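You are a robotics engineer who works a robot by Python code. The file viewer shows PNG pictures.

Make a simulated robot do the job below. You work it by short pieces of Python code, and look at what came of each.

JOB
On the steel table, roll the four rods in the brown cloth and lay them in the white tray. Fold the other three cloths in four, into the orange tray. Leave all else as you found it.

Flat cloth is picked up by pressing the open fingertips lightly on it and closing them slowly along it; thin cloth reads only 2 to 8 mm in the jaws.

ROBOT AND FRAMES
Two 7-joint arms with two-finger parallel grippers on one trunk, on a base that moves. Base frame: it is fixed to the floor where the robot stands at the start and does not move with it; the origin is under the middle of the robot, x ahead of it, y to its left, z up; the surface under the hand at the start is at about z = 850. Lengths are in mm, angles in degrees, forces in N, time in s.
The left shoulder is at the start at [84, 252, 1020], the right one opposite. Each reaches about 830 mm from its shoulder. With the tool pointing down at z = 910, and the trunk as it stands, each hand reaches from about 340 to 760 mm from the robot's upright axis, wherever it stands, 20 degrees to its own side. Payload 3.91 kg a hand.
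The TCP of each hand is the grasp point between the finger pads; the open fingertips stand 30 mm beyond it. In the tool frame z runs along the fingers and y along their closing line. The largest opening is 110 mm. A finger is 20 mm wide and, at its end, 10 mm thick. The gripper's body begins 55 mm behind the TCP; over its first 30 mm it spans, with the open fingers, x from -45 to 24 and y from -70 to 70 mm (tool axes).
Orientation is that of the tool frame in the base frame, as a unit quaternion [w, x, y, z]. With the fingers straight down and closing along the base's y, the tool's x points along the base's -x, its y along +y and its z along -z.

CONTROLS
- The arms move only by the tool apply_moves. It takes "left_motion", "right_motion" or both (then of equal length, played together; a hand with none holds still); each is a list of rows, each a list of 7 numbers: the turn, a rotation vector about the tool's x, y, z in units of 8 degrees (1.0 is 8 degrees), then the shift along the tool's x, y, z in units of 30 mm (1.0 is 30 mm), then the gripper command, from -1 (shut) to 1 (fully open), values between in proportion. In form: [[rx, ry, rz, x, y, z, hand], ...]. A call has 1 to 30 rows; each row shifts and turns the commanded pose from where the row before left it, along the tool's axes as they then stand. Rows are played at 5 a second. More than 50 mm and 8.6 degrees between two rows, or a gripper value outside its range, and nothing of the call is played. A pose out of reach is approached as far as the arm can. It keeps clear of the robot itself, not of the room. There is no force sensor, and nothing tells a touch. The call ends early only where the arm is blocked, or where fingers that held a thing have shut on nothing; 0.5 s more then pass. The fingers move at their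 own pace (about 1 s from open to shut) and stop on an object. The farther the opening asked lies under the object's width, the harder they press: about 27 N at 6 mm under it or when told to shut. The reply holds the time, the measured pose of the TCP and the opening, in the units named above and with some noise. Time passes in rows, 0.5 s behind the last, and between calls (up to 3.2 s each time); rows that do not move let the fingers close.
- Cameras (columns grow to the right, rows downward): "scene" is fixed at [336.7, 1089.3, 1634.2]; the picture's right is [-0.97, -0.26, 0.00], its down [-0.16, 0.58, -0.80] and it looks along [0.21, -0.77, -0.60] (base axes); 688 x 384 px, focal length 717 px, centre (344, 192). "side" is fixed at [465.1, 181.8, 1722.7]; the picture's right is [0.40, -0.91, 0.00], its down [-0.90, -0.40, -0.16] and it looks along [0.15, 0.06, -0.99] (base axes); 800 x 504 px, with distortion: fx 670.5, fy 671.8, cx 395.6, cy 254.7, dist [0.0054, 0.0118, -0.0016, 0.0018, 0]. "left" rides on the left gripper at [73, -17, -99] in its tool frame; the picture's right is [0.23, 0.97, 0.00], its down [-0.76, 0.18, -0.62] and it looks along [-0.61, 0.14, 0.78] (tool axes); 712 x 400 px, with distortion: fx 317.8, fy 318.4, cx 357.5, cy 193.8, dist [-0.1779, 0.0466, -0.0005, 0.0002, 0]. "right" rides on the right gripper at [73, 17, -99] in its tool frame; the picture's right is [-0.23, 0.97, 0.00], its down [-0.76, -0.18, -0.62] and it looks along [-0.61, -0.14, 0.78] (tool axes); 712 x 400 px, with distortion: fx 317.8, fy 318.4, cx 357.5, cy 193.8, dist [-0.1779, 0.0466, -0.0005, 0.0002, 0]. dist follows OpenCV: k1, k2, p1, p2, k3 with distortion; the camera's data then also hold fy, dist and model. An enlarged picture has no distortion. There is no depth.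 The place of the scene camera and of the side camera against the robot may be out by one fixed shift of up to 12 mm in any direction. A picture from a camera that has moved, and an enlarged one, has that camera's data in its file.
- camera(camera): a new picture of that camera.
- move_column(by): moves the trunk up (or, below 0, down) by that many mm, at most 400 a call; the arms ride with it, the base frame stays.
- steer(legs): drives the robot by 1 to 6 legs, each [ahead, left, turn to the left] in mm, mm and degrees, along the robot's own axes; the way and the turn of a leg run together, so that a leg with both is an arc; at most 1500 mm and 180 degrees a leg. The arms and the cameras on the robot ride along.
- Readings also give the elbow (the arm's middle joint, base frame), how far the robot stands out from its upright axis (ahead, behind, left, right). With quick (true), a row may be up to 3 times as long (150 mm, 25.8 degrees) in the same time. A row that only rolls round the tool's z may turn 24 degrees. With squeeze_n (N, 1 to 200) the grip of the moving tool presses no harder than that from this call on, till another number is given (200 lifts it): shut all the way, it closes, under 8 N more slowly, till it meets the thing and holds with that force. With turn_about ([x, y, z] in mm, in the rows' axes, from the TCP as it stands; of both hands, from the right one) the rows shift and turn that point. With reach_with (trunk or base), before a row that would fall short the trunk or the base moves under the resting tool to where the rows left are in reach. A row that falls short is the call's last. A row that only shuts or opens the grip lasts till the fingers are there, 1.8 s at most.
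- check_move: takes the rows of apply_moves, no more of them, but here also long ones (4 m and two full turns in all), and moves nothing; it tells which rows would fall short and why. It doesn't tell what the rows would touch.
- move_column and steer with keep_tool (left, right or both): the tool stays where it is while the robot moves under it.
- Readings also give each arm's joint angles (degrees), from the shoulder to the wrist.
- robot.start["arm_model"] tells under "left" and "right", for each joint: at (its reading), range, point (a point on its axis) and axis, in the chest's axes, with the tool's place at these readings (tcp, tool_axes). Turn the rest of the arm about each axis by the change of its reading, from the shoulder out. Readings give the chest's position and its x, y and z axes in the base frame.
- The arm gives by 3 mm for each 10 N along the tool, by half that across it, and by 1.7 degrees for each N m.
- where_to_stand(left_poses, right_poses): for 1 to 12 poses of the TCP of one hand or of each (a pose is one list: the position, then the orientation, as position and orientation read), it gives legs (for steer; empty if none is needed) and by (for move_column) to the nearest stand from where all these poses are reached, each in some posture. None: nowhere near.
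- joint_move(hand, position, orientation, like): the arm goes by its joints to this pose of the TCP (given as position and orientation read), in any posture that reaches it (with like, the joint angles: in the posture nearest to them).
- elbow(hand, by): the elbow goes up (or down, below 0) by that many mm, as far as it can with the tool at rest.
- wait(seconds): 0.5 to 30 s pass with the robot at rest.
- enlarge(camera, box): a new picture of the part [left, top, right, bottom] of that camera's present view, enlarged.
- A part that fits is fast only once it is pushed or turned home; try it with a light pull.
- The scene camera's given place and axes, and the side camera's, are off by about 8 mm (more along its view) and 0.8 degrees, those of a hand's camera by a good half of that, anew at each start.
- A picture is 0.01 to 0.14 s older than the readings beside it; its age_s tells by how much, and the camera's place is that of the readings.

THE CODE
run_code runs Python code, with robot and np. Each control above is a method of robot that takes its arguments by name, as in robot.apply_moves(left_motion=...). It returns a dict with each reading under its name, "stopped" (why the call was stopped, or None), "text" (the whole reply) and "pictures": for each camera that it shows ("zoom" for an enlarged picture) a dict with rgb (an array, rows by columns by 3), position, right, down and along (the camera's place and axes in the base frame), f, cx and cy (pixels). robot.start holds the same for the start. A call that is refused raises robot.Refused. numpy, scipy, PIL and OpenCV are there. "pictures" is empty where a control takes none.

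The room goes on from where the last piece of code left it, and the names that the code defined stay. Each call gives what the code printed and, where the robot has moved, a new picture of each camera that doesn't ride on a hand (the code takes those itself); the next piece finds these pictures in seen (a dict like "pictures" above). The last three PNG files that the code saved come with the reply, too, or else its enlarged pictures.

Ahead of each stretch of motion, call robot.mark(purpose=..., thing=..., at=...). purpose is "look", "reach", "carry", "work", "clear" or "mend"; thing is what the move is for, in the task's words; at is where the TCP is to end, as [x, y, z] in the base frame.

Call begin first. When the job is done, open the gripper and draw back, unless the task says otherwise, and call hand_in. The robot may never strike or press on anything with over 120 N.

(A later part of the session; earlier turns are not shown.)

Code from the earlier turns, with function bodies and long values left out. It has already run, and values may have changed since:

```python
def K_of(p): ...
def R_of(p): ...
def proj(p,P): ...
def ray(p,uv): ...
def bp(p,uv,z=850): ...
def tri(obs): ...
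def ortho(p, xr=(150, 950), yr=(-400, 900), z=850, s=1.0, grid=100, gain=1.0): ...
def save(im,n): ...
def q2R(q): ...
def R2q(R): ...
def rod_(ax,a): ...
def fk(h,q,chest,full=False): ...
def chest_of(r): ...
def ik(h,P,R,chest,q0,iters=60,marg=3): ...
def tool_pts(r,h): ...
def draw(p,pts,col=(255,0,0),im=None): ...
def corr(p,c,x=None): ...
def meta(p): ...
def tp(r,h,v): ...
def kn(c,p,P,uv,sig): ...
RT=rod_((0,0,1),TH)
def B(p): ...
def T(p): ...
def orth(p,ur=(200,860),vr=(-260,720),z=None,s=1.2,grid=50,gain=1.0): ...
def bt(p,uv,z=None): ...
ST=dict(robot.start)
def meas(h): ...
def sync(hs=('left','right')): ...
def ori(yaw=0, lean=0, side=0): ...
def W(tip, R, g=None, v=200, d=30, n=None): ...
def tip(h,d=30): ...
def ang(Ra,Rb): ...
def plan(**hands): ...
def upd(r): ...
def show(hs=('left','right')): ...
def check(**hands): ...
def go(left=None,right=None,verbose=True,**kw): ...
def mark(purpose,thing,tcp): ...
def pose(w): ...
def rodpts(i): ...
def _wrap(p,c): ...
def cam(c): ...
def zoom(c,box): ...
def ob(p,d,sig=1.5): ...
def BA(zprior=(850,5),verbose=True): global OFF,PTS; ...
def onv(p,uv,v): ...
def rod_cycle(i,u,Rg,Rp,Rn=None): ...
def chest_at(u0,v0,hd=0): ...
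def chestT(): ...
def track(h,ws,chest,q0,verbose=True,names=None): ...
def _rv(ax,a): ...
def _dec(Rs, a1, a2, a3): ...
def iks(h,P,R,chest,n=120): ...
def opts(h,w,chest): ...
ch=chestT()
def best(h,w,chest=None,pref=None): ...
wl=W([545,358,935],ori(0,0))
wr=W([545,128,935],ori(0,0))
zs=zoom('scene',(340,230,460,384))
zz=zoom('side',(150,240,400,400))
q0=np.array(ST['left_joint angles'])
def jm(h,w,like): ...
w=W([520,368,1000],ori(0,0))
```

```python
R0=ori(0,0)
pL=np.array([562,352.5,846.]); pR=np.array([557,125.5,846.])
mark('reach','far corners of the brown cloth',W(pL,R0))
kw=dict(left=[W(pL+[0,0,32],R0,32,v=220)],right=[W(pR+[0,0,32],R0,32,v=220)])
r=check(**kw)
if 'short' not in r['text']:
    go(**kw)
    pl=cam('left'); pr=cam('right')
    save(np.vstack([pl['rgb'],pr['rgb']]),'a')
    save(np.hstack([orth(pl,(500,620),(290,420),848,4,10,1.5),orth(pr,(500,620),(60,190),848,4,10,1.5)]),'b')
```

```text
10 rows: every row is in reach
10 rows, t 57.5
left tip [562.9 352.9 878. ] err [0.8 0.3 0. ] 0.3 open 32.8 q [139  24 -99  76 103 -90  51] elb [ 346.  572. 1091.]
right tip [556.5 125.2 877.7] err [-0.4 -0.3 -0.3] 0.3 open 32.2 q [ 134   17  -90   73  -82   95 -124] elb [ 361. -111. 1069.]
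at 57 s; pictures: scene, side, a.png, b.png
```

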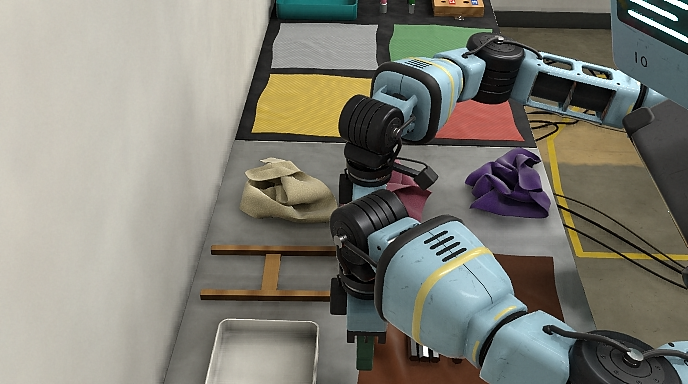

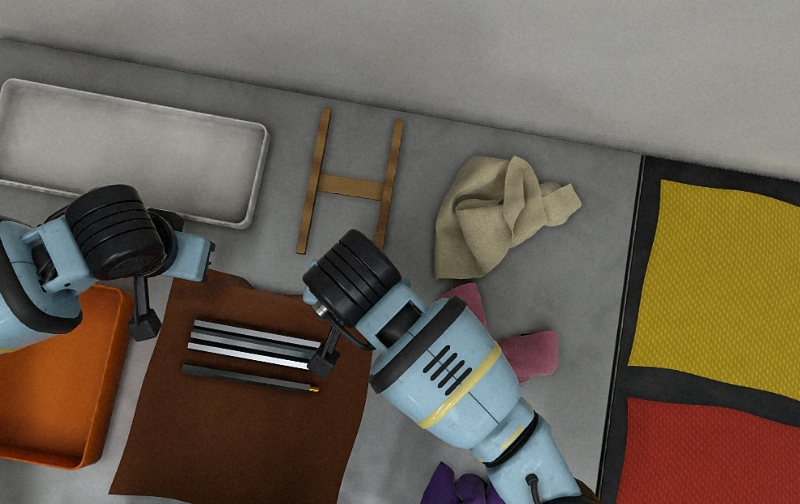

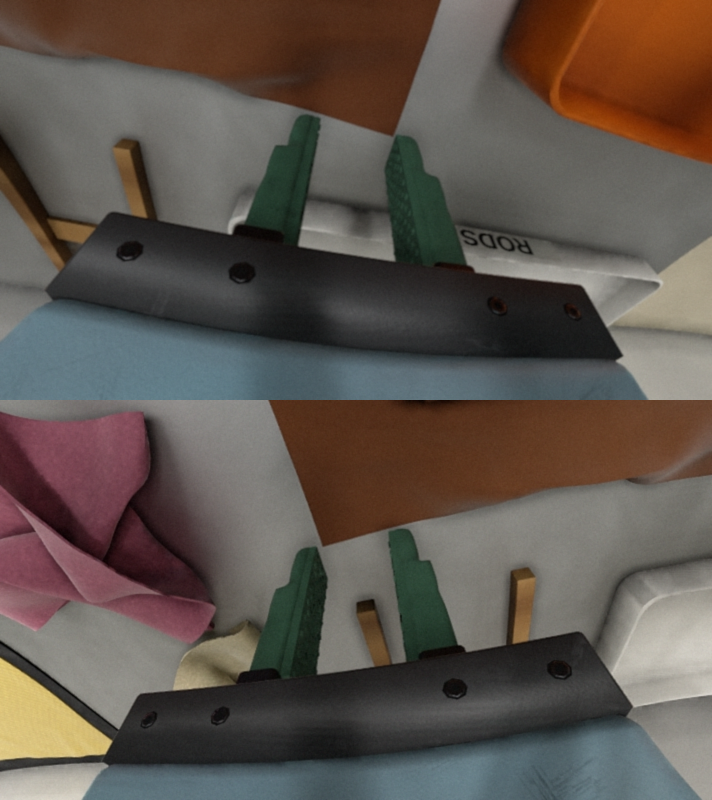

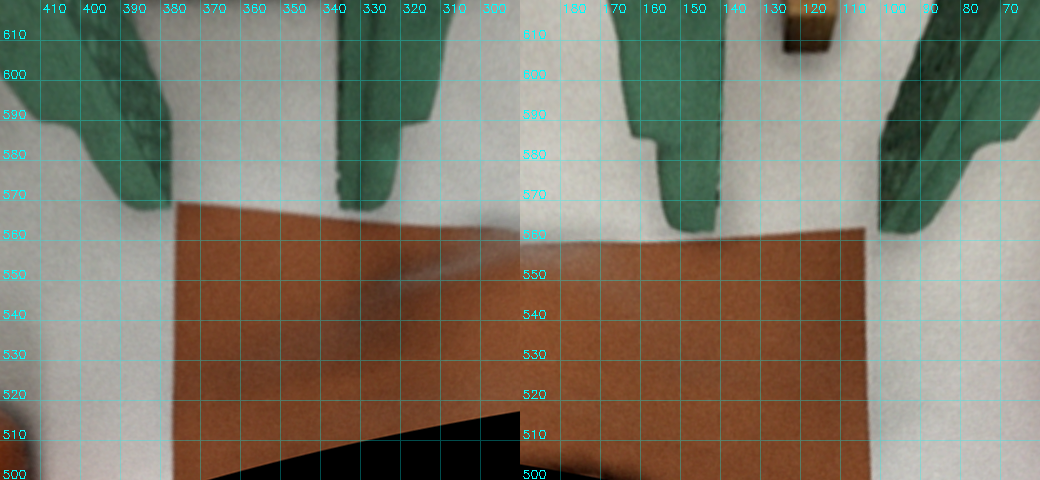

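```python
pL=np.array([559,352.5,846.]); pR=np.array([554,127,846.])
go(left=[W(pL+[0,0,9],R0,v=80),W(pL,R0,v=30)],right=[W(pR+[0,0,9],R0,v=80),W(pR,R0,v=30)])
pl=cam('left'); pr=cam('right')
save(np.hstack([orth(pl,(500,620),(290,420),846,4,10,1.5),orth(pr,(500,620),(60,190),846,4,10,1.5)]),'b')
```

```text
4 rows, t 58.7
left tip [559.2 352.8 846.3] err [0.  0.2 0.3] 0.3 open 32.8 q [ 136   25 -100   78  101  -87   52] elb [ 347.  577. 1075.]
right tip [553.7 127.2 849.5] err [-0.3  0.2  3.5] 0.1 open 31.9 q [ 131   18  -91   75  -84   92 -123] elb [ 362. -114. 1055.]
at 59 s; pictures: scene, side, b.png
```

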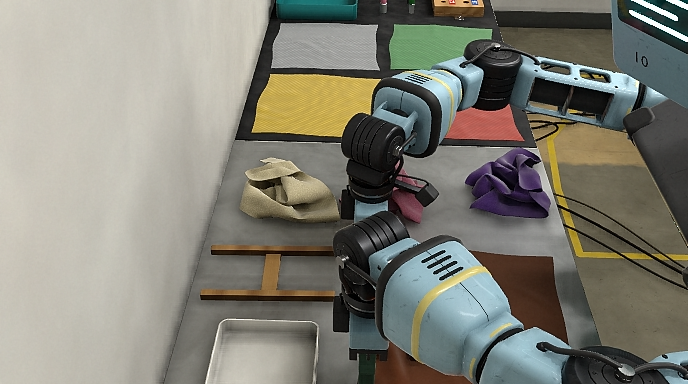

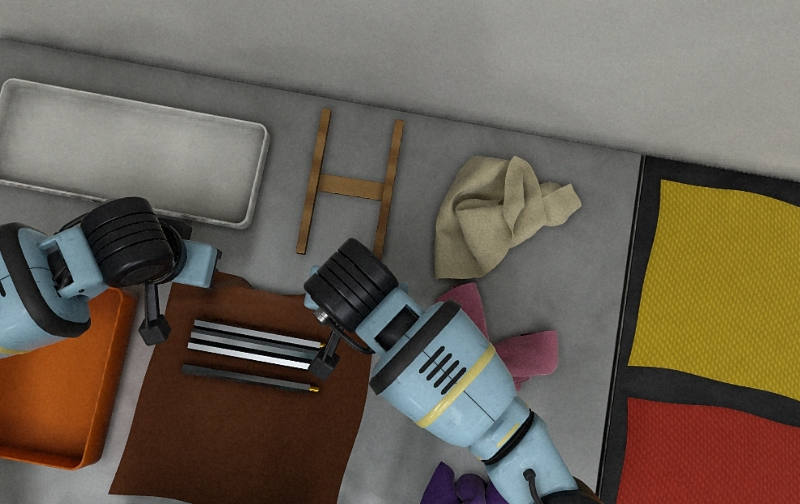

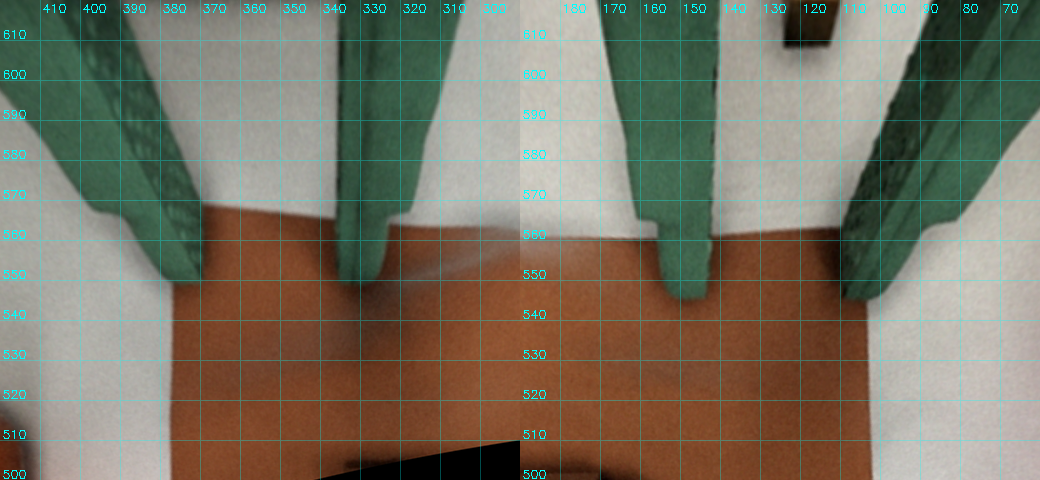

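```python
pL[2]=843.5; pR[2]=848
go(left=[W(pL,R0,n=1)],right=[W(pR,R0,n=1)])
eL=tip('left')[2]-pL[2]
if eL>0.8:
    pL[2]=tip('left')[2]-1.5
    go(left=[W(pL+[0,-8,0],R0,13,n=5),W(pL+[0,-12,0],R0,0,n=2)],right=[W(pR+[0,8,0],R0,13,n=5),W(pR+[0,12,0],R0,0,n=2)])
    save(np.vstack([zoom('left',(230,30,490,200))['rgb'],zoom('right',(230,30,490,200))['rgb']]),'a')
```

```text
1 rows, t 59.5
left tip [559.1 352.4 845.3] err [-0.  -0.1  1.8] 0.4 open 31.9 q [ 136   25 -100   79  100  -87   52] elb [ 347.  578. 1074.]
right tip [553.5 127.1 849.5] err [-0.4  0.2  1.5] 0.2 open 31.9 q [ 131   18  -91   75  -84   92 -123] elb [ 363. -113. 1055.]
7 rows, t 61.6
left tip [559.6 341.4 844.9] err [0.5 0.8 1.1] 0.2 open 6.7 q [135  24 -99  77 100 -87  53] elb [ 350.  568. 1073.]
right tip [553.4 138.3 849.6] err [-0.6 -0.6  1.6] 0.2 open 6.7 q [ 131   16  -91   74  -84   92 -122] elb [ 365. -105. 1055.]
at 62 s; pictures: scene, side, a.png
```

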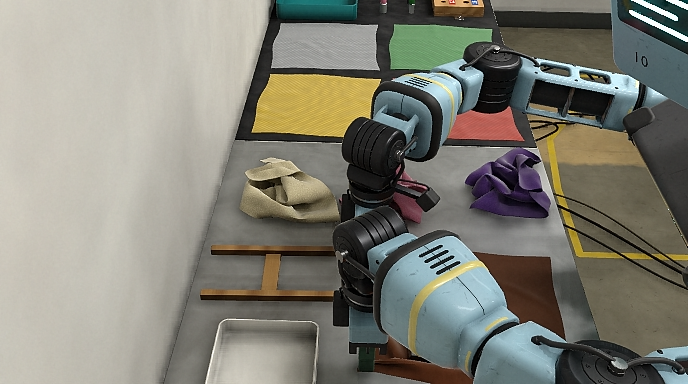

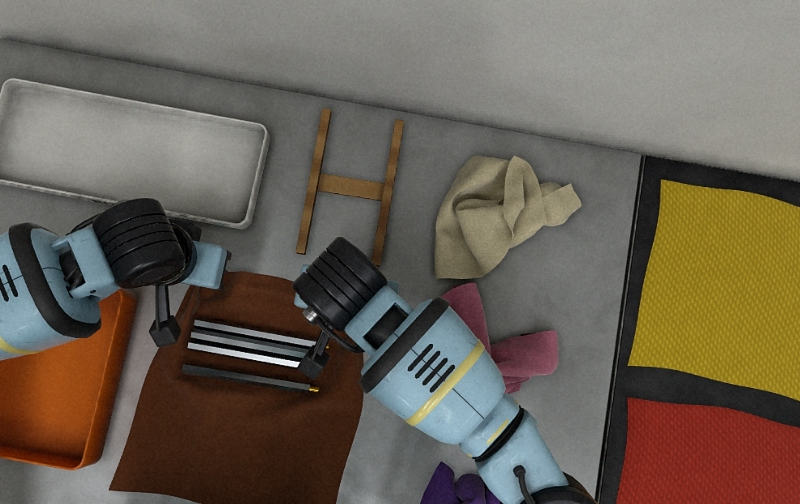

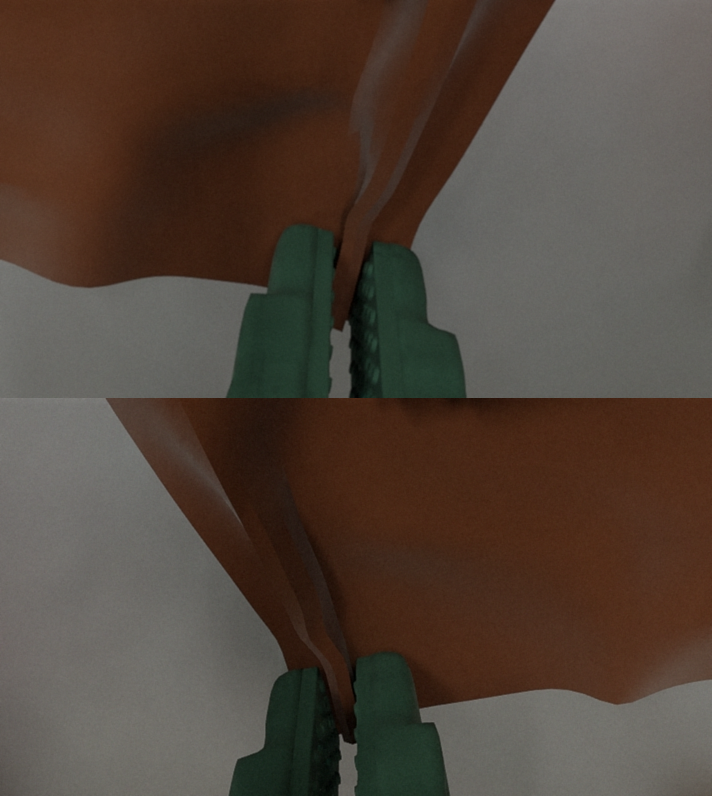

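```python
ZC={'left':845.3,'right':850.}
arc=[(553,16,4),(530,42,14),(497,52,26),(465,42,38),(448,30,45)]
kw=dict(left=[W([u+2,343,ZC['left']+z],ori(0,l),v=70) for u,z,l in arc],right=[W([u-3,136,ZC['right']+z],ori(0,l),v=70) for u,z,l in arc])
mark('work','brown cloth edge over the rods',kw['left'][-1])
r=check(**kw)
if 'short' not in r['text']:
    go(**kw)
    save(np.vstack([cam('left')['rgb'],cam('right')['rgb']]),'a'); save(zoom('scene',(320,230,560,384))['rgb'],'b'); save(zoom('side',(130,240,410,440))['rgb'],'c')
```

```text
13 rows: every row is in reach
13 rows, t 64.6
left tip [450.6 344.  875.2] err [ 0.6  1.1 -0.1] 0.2 open 6.4 q [ 145   38 -107  139   52  -85  106] elb [ 305.  643. 1106.]
right tip [445.  136.2 879.5] err [-0.   0.1 -0.5] 0.3 open 6.4 q [ 140   26 -101  134 -126   92  -71] elb [ 341. -163. 1095.]
at 67 s; pictures: scene, side, a.png, b.png, c.png
```

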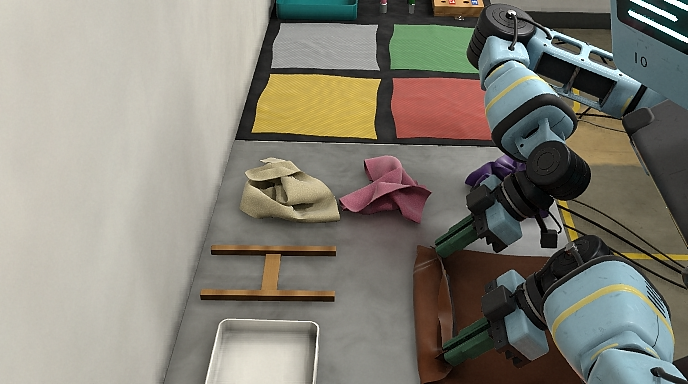

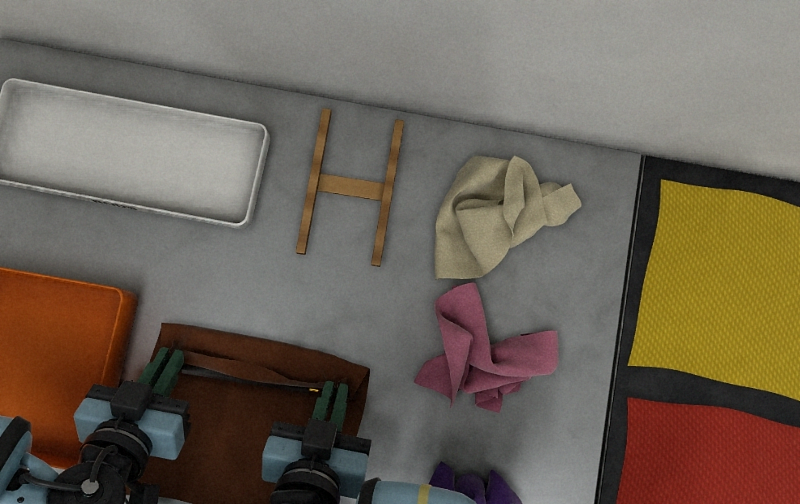

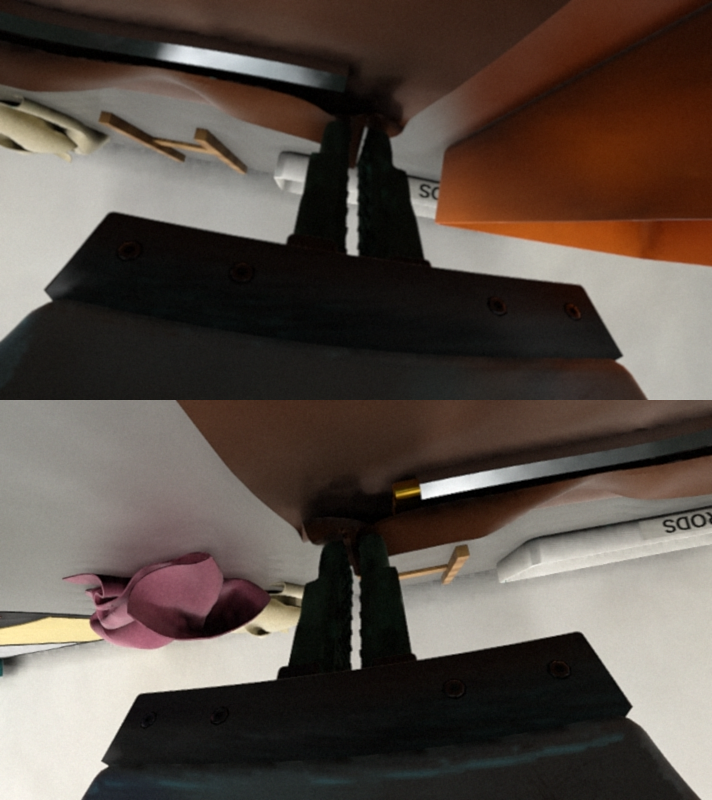

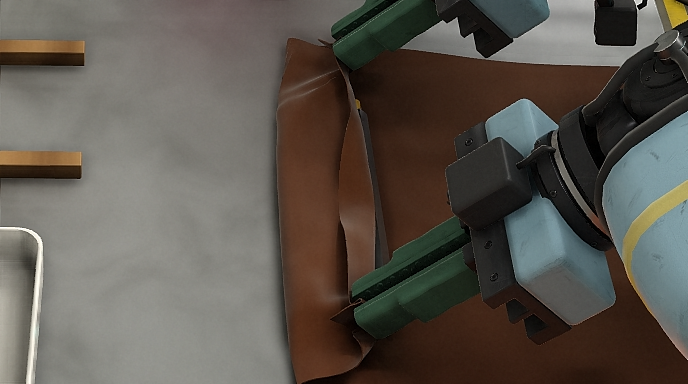

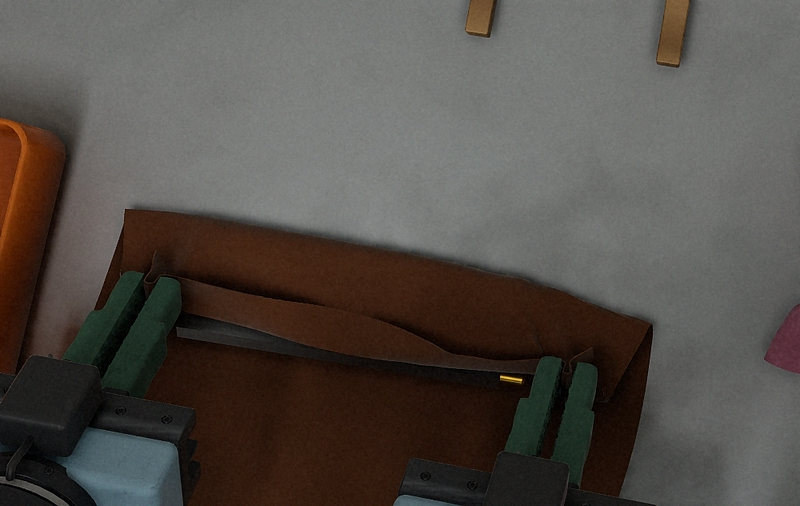

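```python
R45=ori(0,45)
eL=np.array([438,345,ZC['left']+19]); eR=np.array([433,134,ZC['right']+19])
go(left=[W(eL,R45,v=30)],right=[W(eR,R45,v=30)])
go(left=[W(eL,R45,24,n=1)],right=[W(eR,R45,24,n=1)])
mark('clear','brown cloth',W([390,352,905],ori(0,20)))
go(left=[W(eL+[-22,2,8],ori(0,38),v=60),W([385,352,900],ori(0,18),32,v=120)],right=[W(eR+[-22,-2,8],ori(0,38),v=60),W([380,130,904],ori(0,18),32,v=120)])
save(np.vstack([cam('left')['rgb'],cam('right')['rgb']]),'a'); save(zoom('scene',(320,230,560,384))['rgb'],'b'); save(orth(zoom('side',(100,240,420,480)),(340,600),(70,410),850,2.5,20,1.5),'c')
```

```text
3 rows, t 72.1
left tip [438.2 345.7 865.7] err [0.  0.8 1.2] 0.6 open 6.4 q [ 144   38 -109  141   50  -86  109] elb [ 307.  643. 1103.]
right tip [432.8 133.8 869.1] err [-0.2 -0.3  0.1] 0.1 open 6.4 q [ 139   26 -102  136 -127   93  -68] elb [ 342. -161. 1090.]
1 rows, t 72.9
left tip [438.5 345.7 865.5] err [0.3 0.8 1. ] 0.8 open 23.5 q [ 144   38 -109  141   49  -86  109] elb [ 307.  643. 1103.]
right tip [432.2 133.9 869.2] err [-0.8 -0.2  0.2] 0.1 open 24.4 q [ 139   26 -102  136 -127   93  -68] elb [ 342. -161. 1090.]
5 rows, t 74.9
left tip [385.4 352.8 899.5] err [ 0.2  0.7 -0.5] 0.4 open 32.5 q [150  41 -98 133  92 -84  91] elb [ 285.  658. 1131.]
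right tip [380.2 130.2 903.5] err [ 0.3  0.1 -0.4] 0.2 open 32.2 q [141  29 -88 128 -90  92 -82] elb [ 331. -178. 1107.]
at 75 s; pictures: scene, side, a.png, b.png, c.png
```

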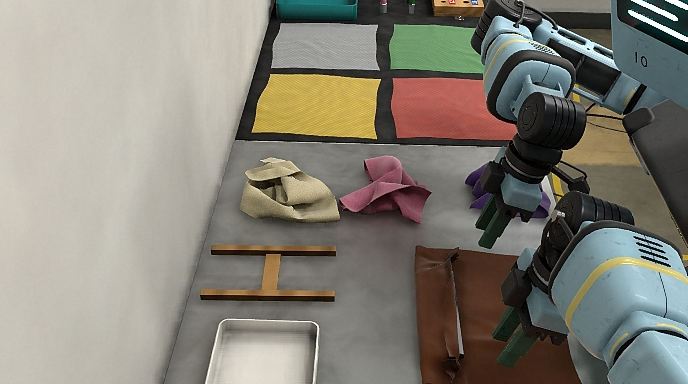

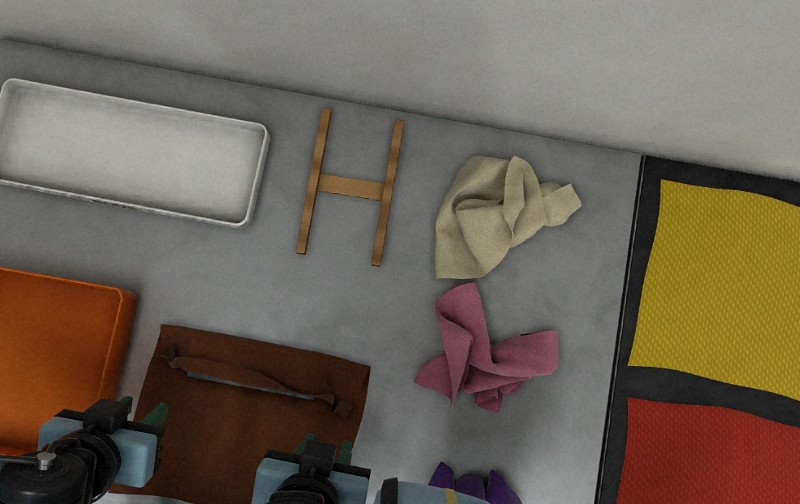

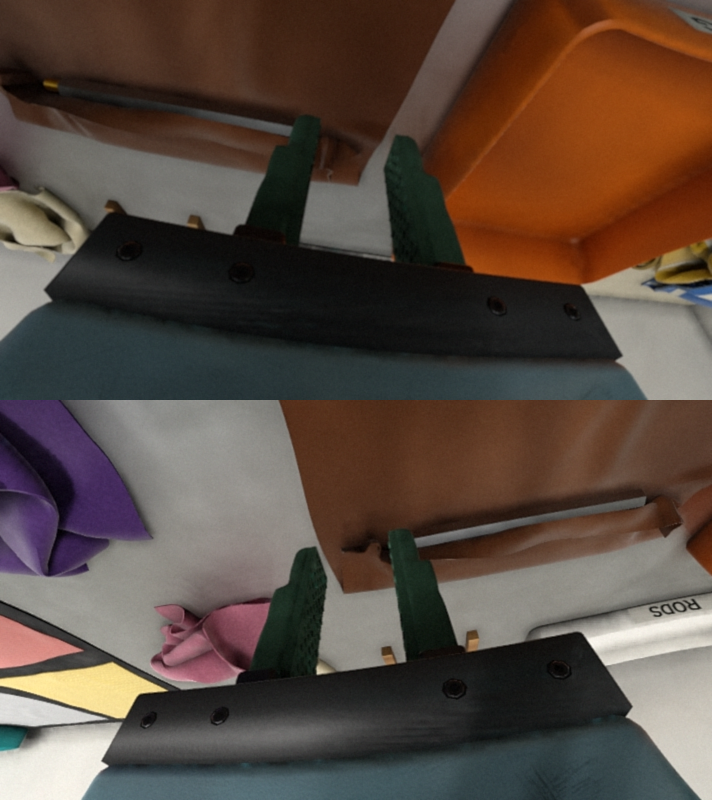

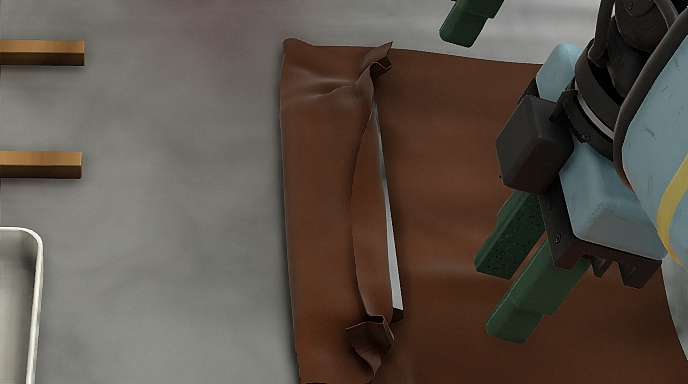

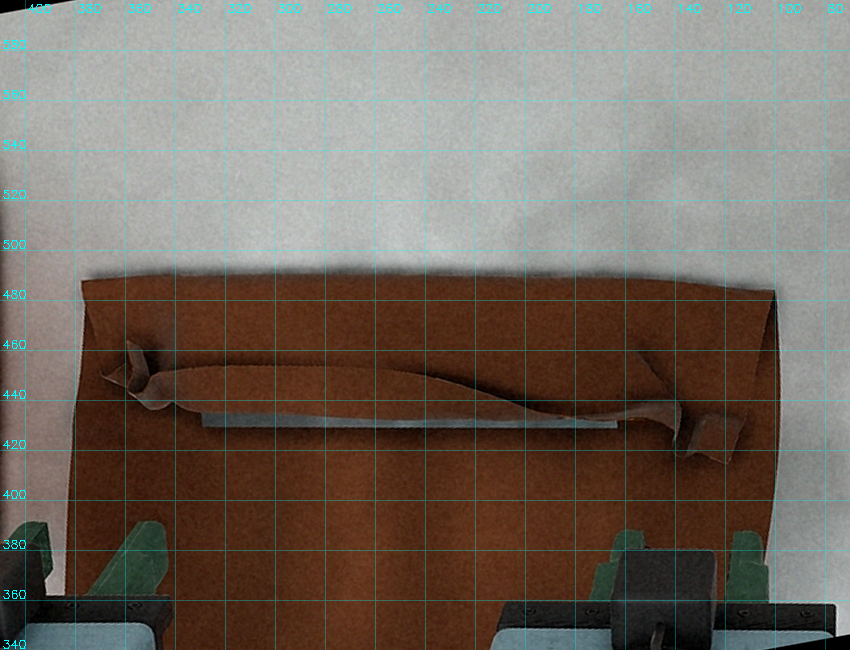

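```python
Rn=ori(0,-15)
pL=np.array([268,368,846.]); pR=np.array([263,131,850.])
mark('reach','near corners of the brown cloth',W(pL,Rn))
kw=dict(left=[W(pL+[8,0,32],Rn,32,v=180)],right=[W(pR+[8,0,32],Rn,32,v=180)])
r=check(left=kw['left']+[W(pL,Rn)],right=kw['right']+[W(pR,Rn)])
if 'short' not in r['text']:
    go(**kw)
    pl=cam('left'); pr=cam('right')
    save(np.vstack([pl['rgb'],pr['rgb']]),'a')
    save(np.hstack([orth(pl,(210,330),(300,430),845,4,10,1.5),orth(pr,(210,330),(60,190),849,4,10,1.5)]),'b')
```

```text
6 rows: every row is in reach
5 rows, t 76.4
left tip [276.9 367.8 878.1] err [ 0.9 -0.2  0.1] 0.0 open 32.5 q [144  44 -96 132 120 -87  85] elb [ 284.  672. 1103.]
right tip [270.7 129.7 882.2] err [-0.4 -1.4  0.2] 0.3 open 32.2 q [134  29 -85 126 -63  91 -82] elb [ 339. -178. 1073.]
at 76 s; pictures: scene, side, a.png, b.png
```

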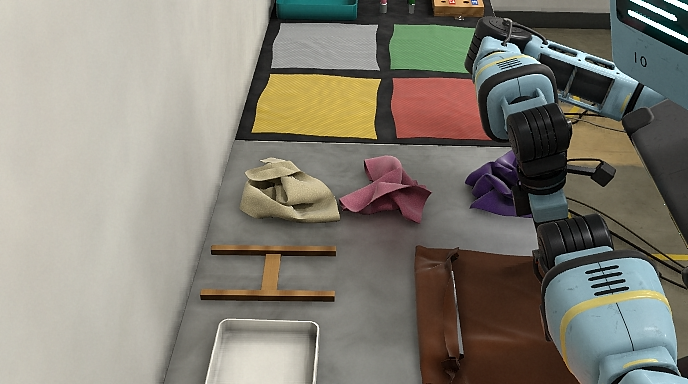

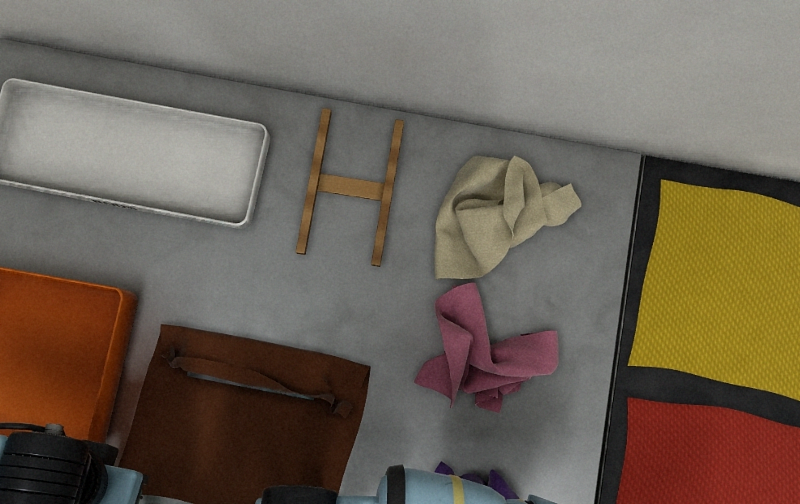

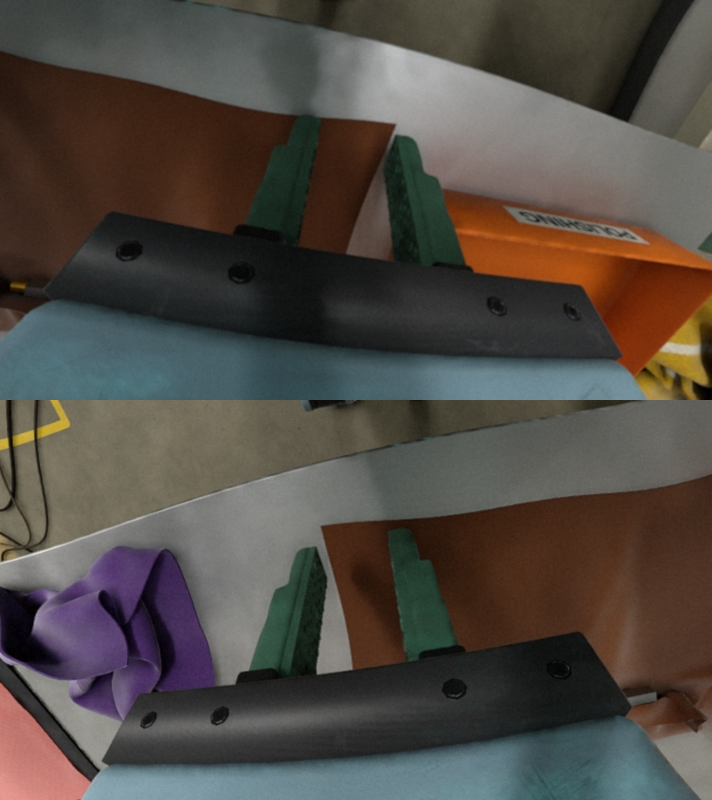

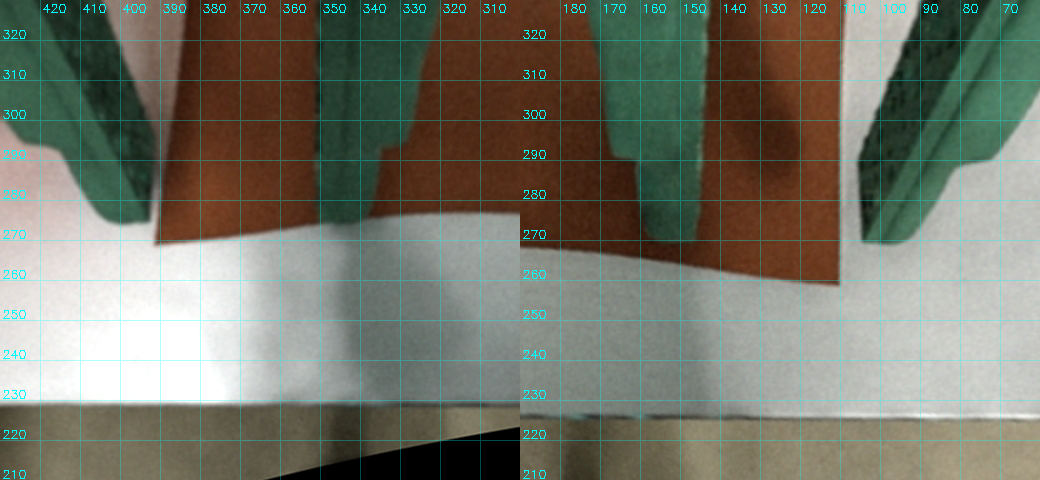

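```python
pL=np.array([272.5,370.5,847.]); pR=np.array([262.5,130.5,851.])
go(left=[W(pL+[1,0,9],Rn,28,v=80),W(pL,Rn,v=30)],right=[W(pR+[1,0,9],Rn,28,v=80),W(pR,Rn,v=30)])
```

```text
4 rows, t 78.3
left tip [273.8 370.  850.1] err [ 1.1 -0.4  3.1] 0.4 open 25.8 q [141  45 -98 133 115 -85  86] elb [ 286.  675. 1088.]
right tip [262.1 130.8 852.1] err [-0.5  0.2  1.1] 0.4 open 27.3 q [131  29 -87 129 -68  88 -80] elb [ 341. -177. 1054.]
at 78 s; pictures: scene, side
```

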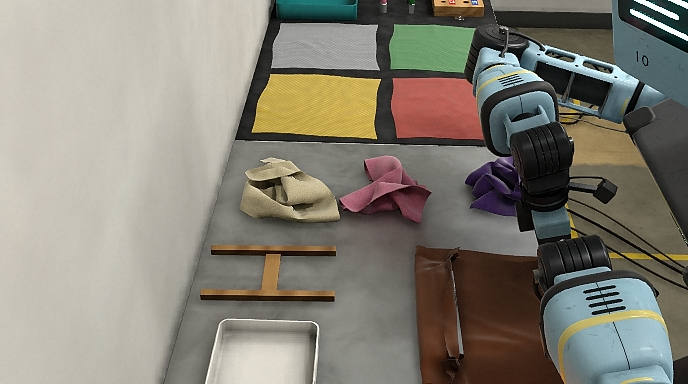

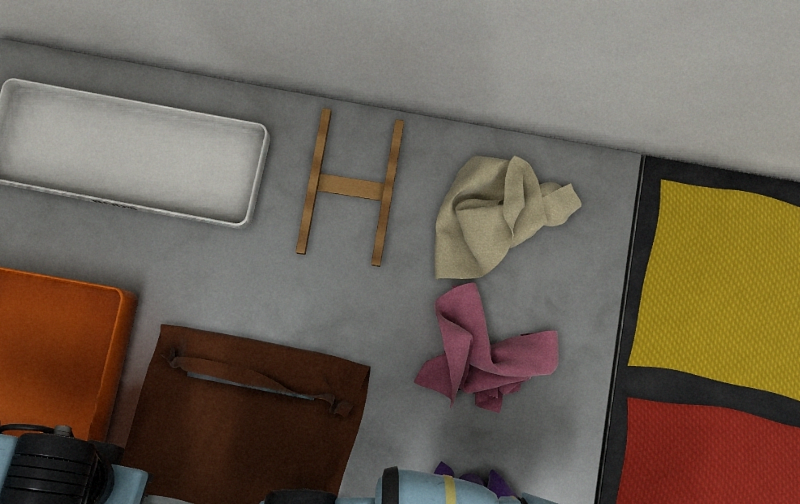

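```python
pL[2]=848.5; pR[2]=850.5
go(left=[W(pL+[0,-6,0],Rn,13,n=4),W(pL+[0,-10,0],Rn,0,n=2)],right=[W(pR+[0,6,0],Rn,13,n=4),W(pR+[0,10,0],Rn,0,n=2)])
save(np.vstack([zoom('left',(230,30,490,200))['rgb'],zoom('right',(230,30,490,200))['rgb']]),'a')
```

```text
6 rows, t 80.2
left tip [273.5 361.1 850.1] err [0.8 0.6 1.6] 0.4 open 6.4 q [142  43 -99 133 116 -84  87] elb [ 292.  667. 1093.]
right tip [262.2 139.8 852.2] err [-0.3 -0.8  1.7] 0.2 open 1.7 q [131  27 -87 128 -67  88 -80] elb [ 346. -168. 1054.]
at 80 s; pictures: scene, side, a.png
```

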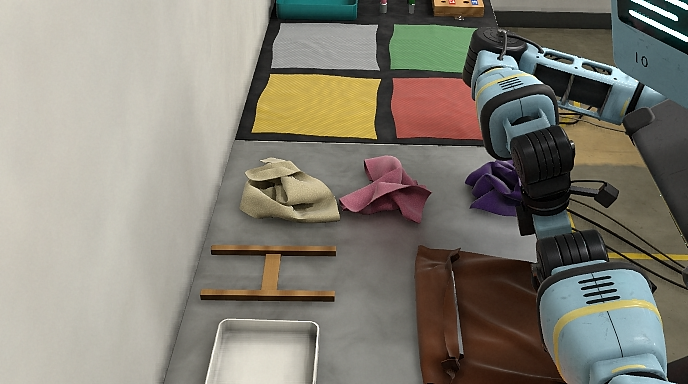

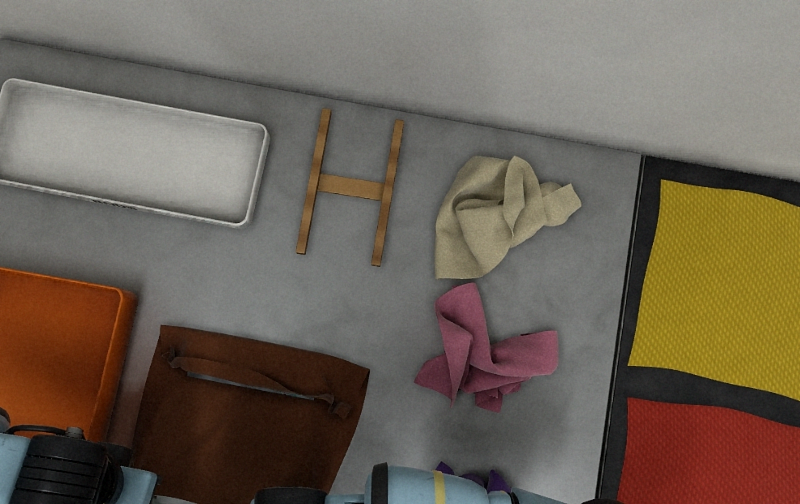

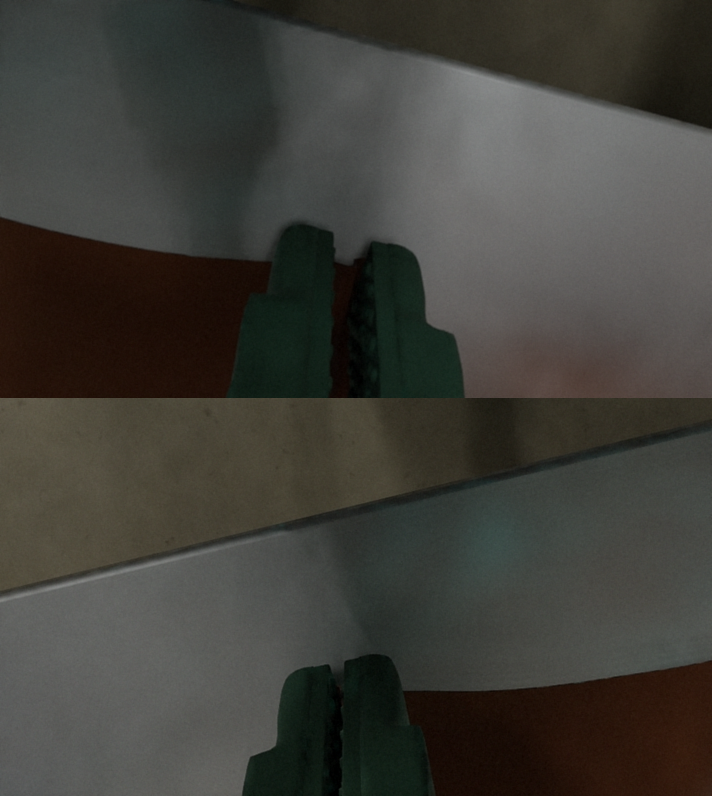

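```python
arc=[(282,18,-15),(325,80,-15)]
mark('work','long end of the brown cloth round the rods',W([545,360,858],ori(0,-20)))
go(left=[W([u+4,360,846+z],ori(0,l),v=90) for u,z,l in arc],right=[W([u-5,139,850+z],ori(0,l),v=90) for u,z,l in arc])
save(np.vstack([cam('left')['rgb'],cam('right')['rgb']]),'a')
```

```text
7 rows, t 82.1
left tip [328.7 360.3 925. ] err [-0.4  0.4 -1. ] 0.3 open 6.1 q [147  40 -94 118 124 -94  78] elb [ 292.  654. 1120.]
right tip [319.8 138.7 929.4] err [-0.2 -0.3 -0.6] 0.2 open 1.7 q [137  27 -82 113 -59  98 -89] elb [ 341. -164. 1090.]
at 82 s; pictures: scene, side, a.png
```

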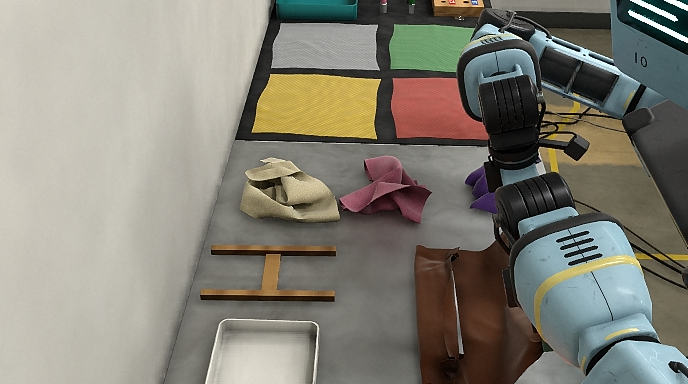

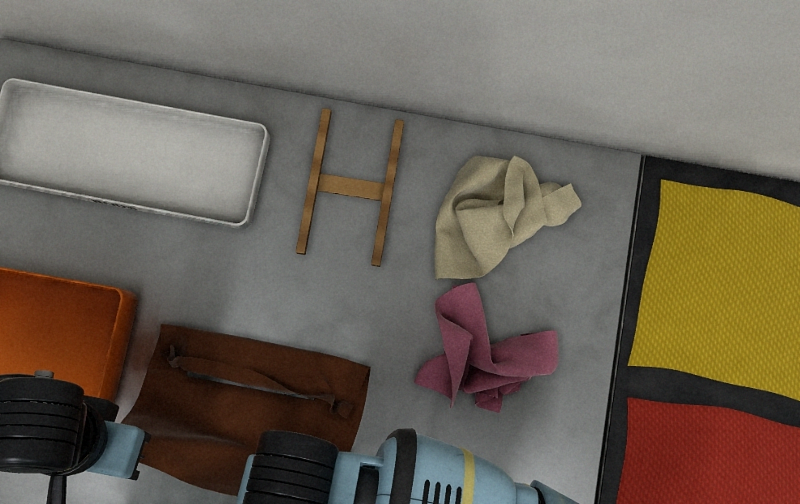

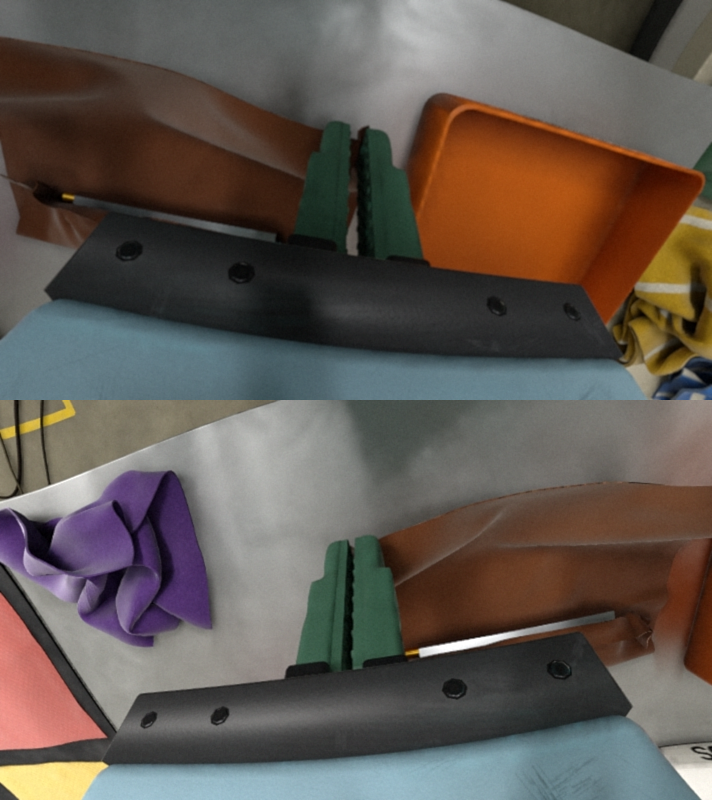

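```python
arc=[(385,122,-15,2),(450,125,-17,4),(505,85,-20,4),(530,45,-22,4)]
kw=dict(left=[W([u+3,360+s,846+z],ori(0,l),v=110) for u,z,l,s in arc],right=[W([u-5,139-s,850+z],ori(0,l),v=110) for u,z,l,s in arc])
r=check(**kw)
if 'short' not in r['text']:
    go(**kw)
    save(np.vstack([cam('left')['rgb'],cam('right')['rgb']]),'a')
```

```text
15 rows: every row is in reach
15 rows, t 86.3
left tip [533.4 364.5 890.7] err [ 0.4  0.5 -0.3] 0.2 open 6.1 q [ 138   17 -103   57  120 -107   40] elb [ 357.  533. 1088.]
right tip [524.8 134.4 894.8] err [-0.2 -0.7 -0.2] 0.2 open 1.7 q [ 136    8  -98   52  -61  108 -133] elb [ 366.  -58. 1082.]
at 86 s; pictures: scene, side, a.png
```

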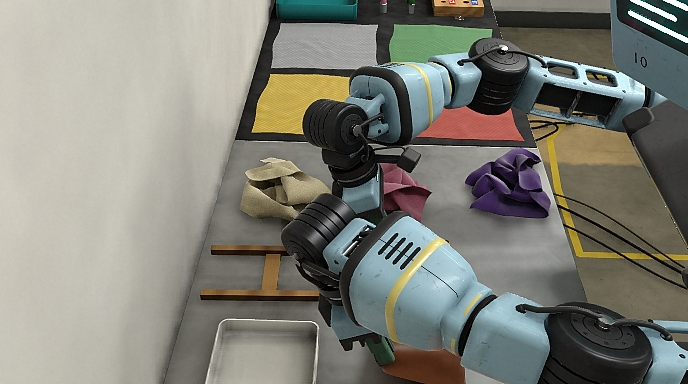

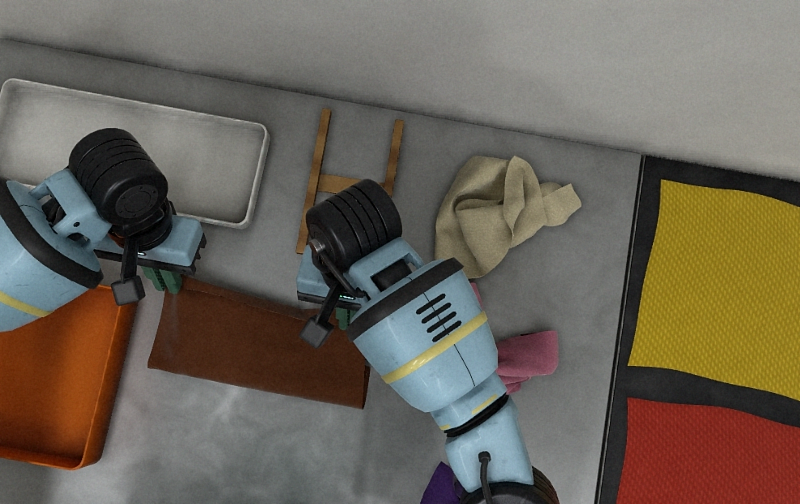

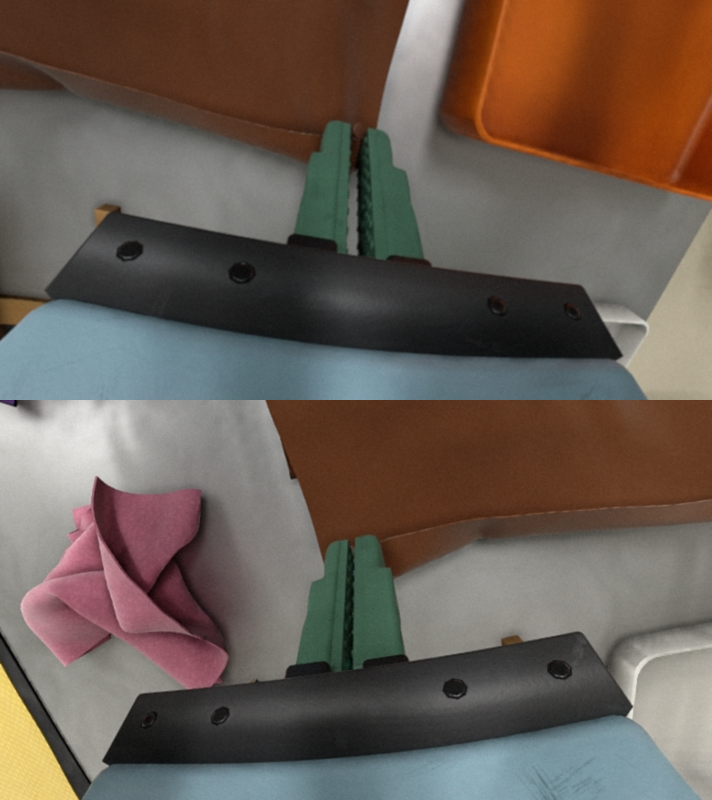

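```python
save(orth(zoom('side',(100,220,420,460)),(360,600),(70,410),860,2.5,20,1.5),'c')
save(np.vstack([zoom('left',(0,0,420,236))['rgb'],zoom('right',(280,0,712,243))['rgb']]),'a')
```

```text
at 86 s; pictures: c.png, a.png
```

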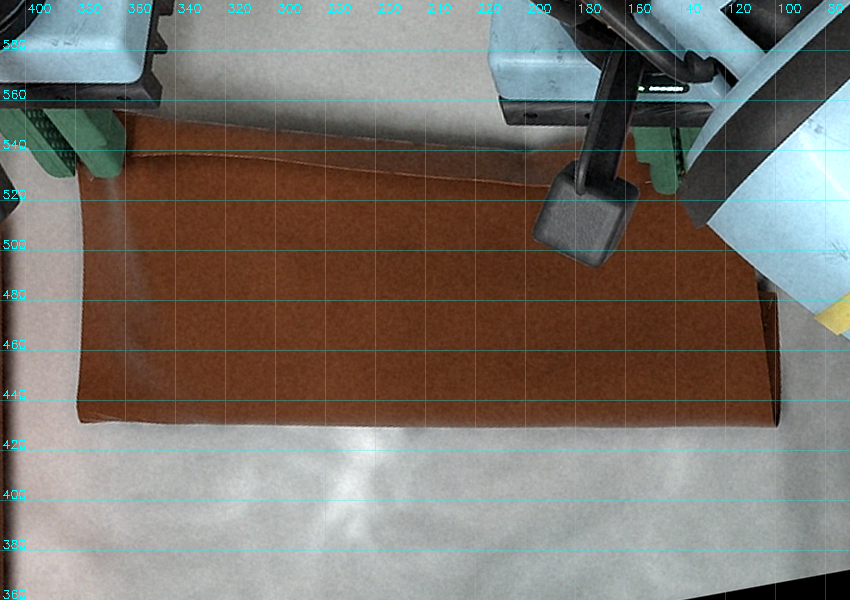

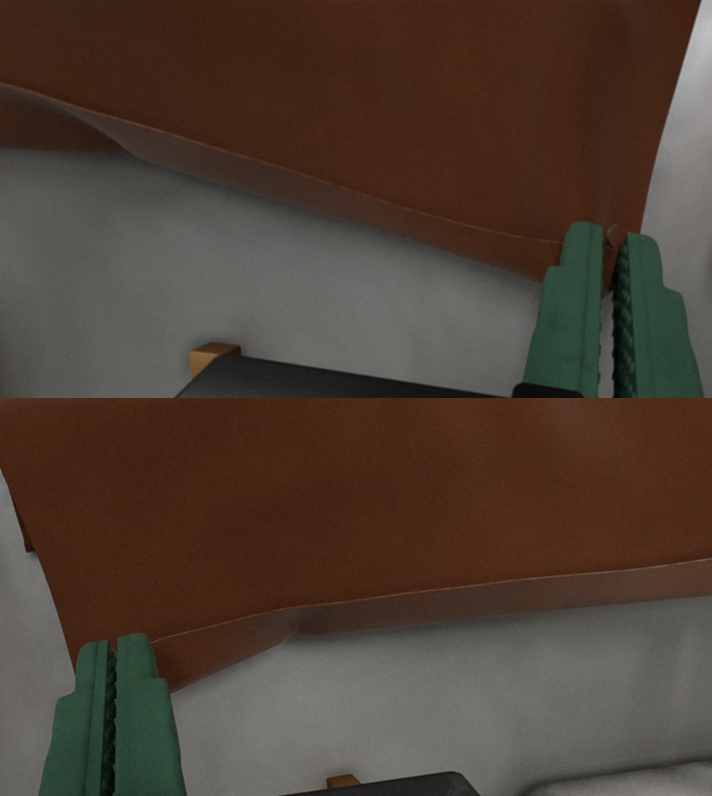

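```python
Re=ori(0,-15)
eL=np.array([543,364,ZC['left']+7]); eR=np.array([535,135,ZC['right']+7])
go(left=[W(eL,Re,v=70)],right=[W(eR,Re,v=70)])
go(left=[W(eL+[0,6,-1],Re,24,n=1)],right=[W(eR+[0,-6,-1],Re,24,n=1)])
mark('work','hem of the brown cloth',W(eL+[36,6,0],Re))
go(left=[W(eL+[34,7,-2],Re,v=50),W(eL+[40,8,25],ori(0,-8),v=100)],right=[W(eR+[34,-7,-2],Re,v=50),W(eR+[40,-8,25],ori(0,-8),v=100)])
save(orth(zoom('side',(100,220,420,460)),(360,600),(70,410),855,2.5,20,1.5),'c')
save(np.vstack([cam('left')['rgb'],cam('right')['rgb']]),'a')
```

```text
3 rows, t 87.4
left tip [543.2 364.2 852.7] err [0.2 0.3 0.4] 0.3 open 6.4 q [ 136   20 -103   65  114  -98   43] elb [ 355.  552. 1076.]
right tip [534.6 134.8 857. ] err [-0.2 -0.3 -0.1] 0.3 open 1.7 q [ 134   11  -99   61  -66   98 -131] elb [ 367.  -76. 1071.]
1 rows, t 88.1
left tip [543.  370.3 850.5] err [ 0.   0.4 -0.8] 0.4 open 24.4 q [ 136   21 -103   66  114  -97   43] elb [ 354.  556. 1075.]
right tip [534.7 128.5 856. ] err [-0.2 -0.6 -0.1] 0.3 open 23.8 q [ 134   12  -99   61  -67   98 -131] elb [ 366.  -82. 1070.]
6 rows, t 89.9
left tip [583.5 372.5 877.7] err [0.5 0.5 0.4] 0.1 open 24.4 q [ 138   18 -103   59  111  -96   39] elb [ 355.  541. 1090.]
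right tip [574.4 126.  882. ] err [-0.5 -1.1 -0. ] 0.2 open 23.8 q [ 137   10  -99   54  -70   97 -136] elb [ 366.  -67. 1085.]
at 90 s; pictures: scene, side, c.png, a.png
```

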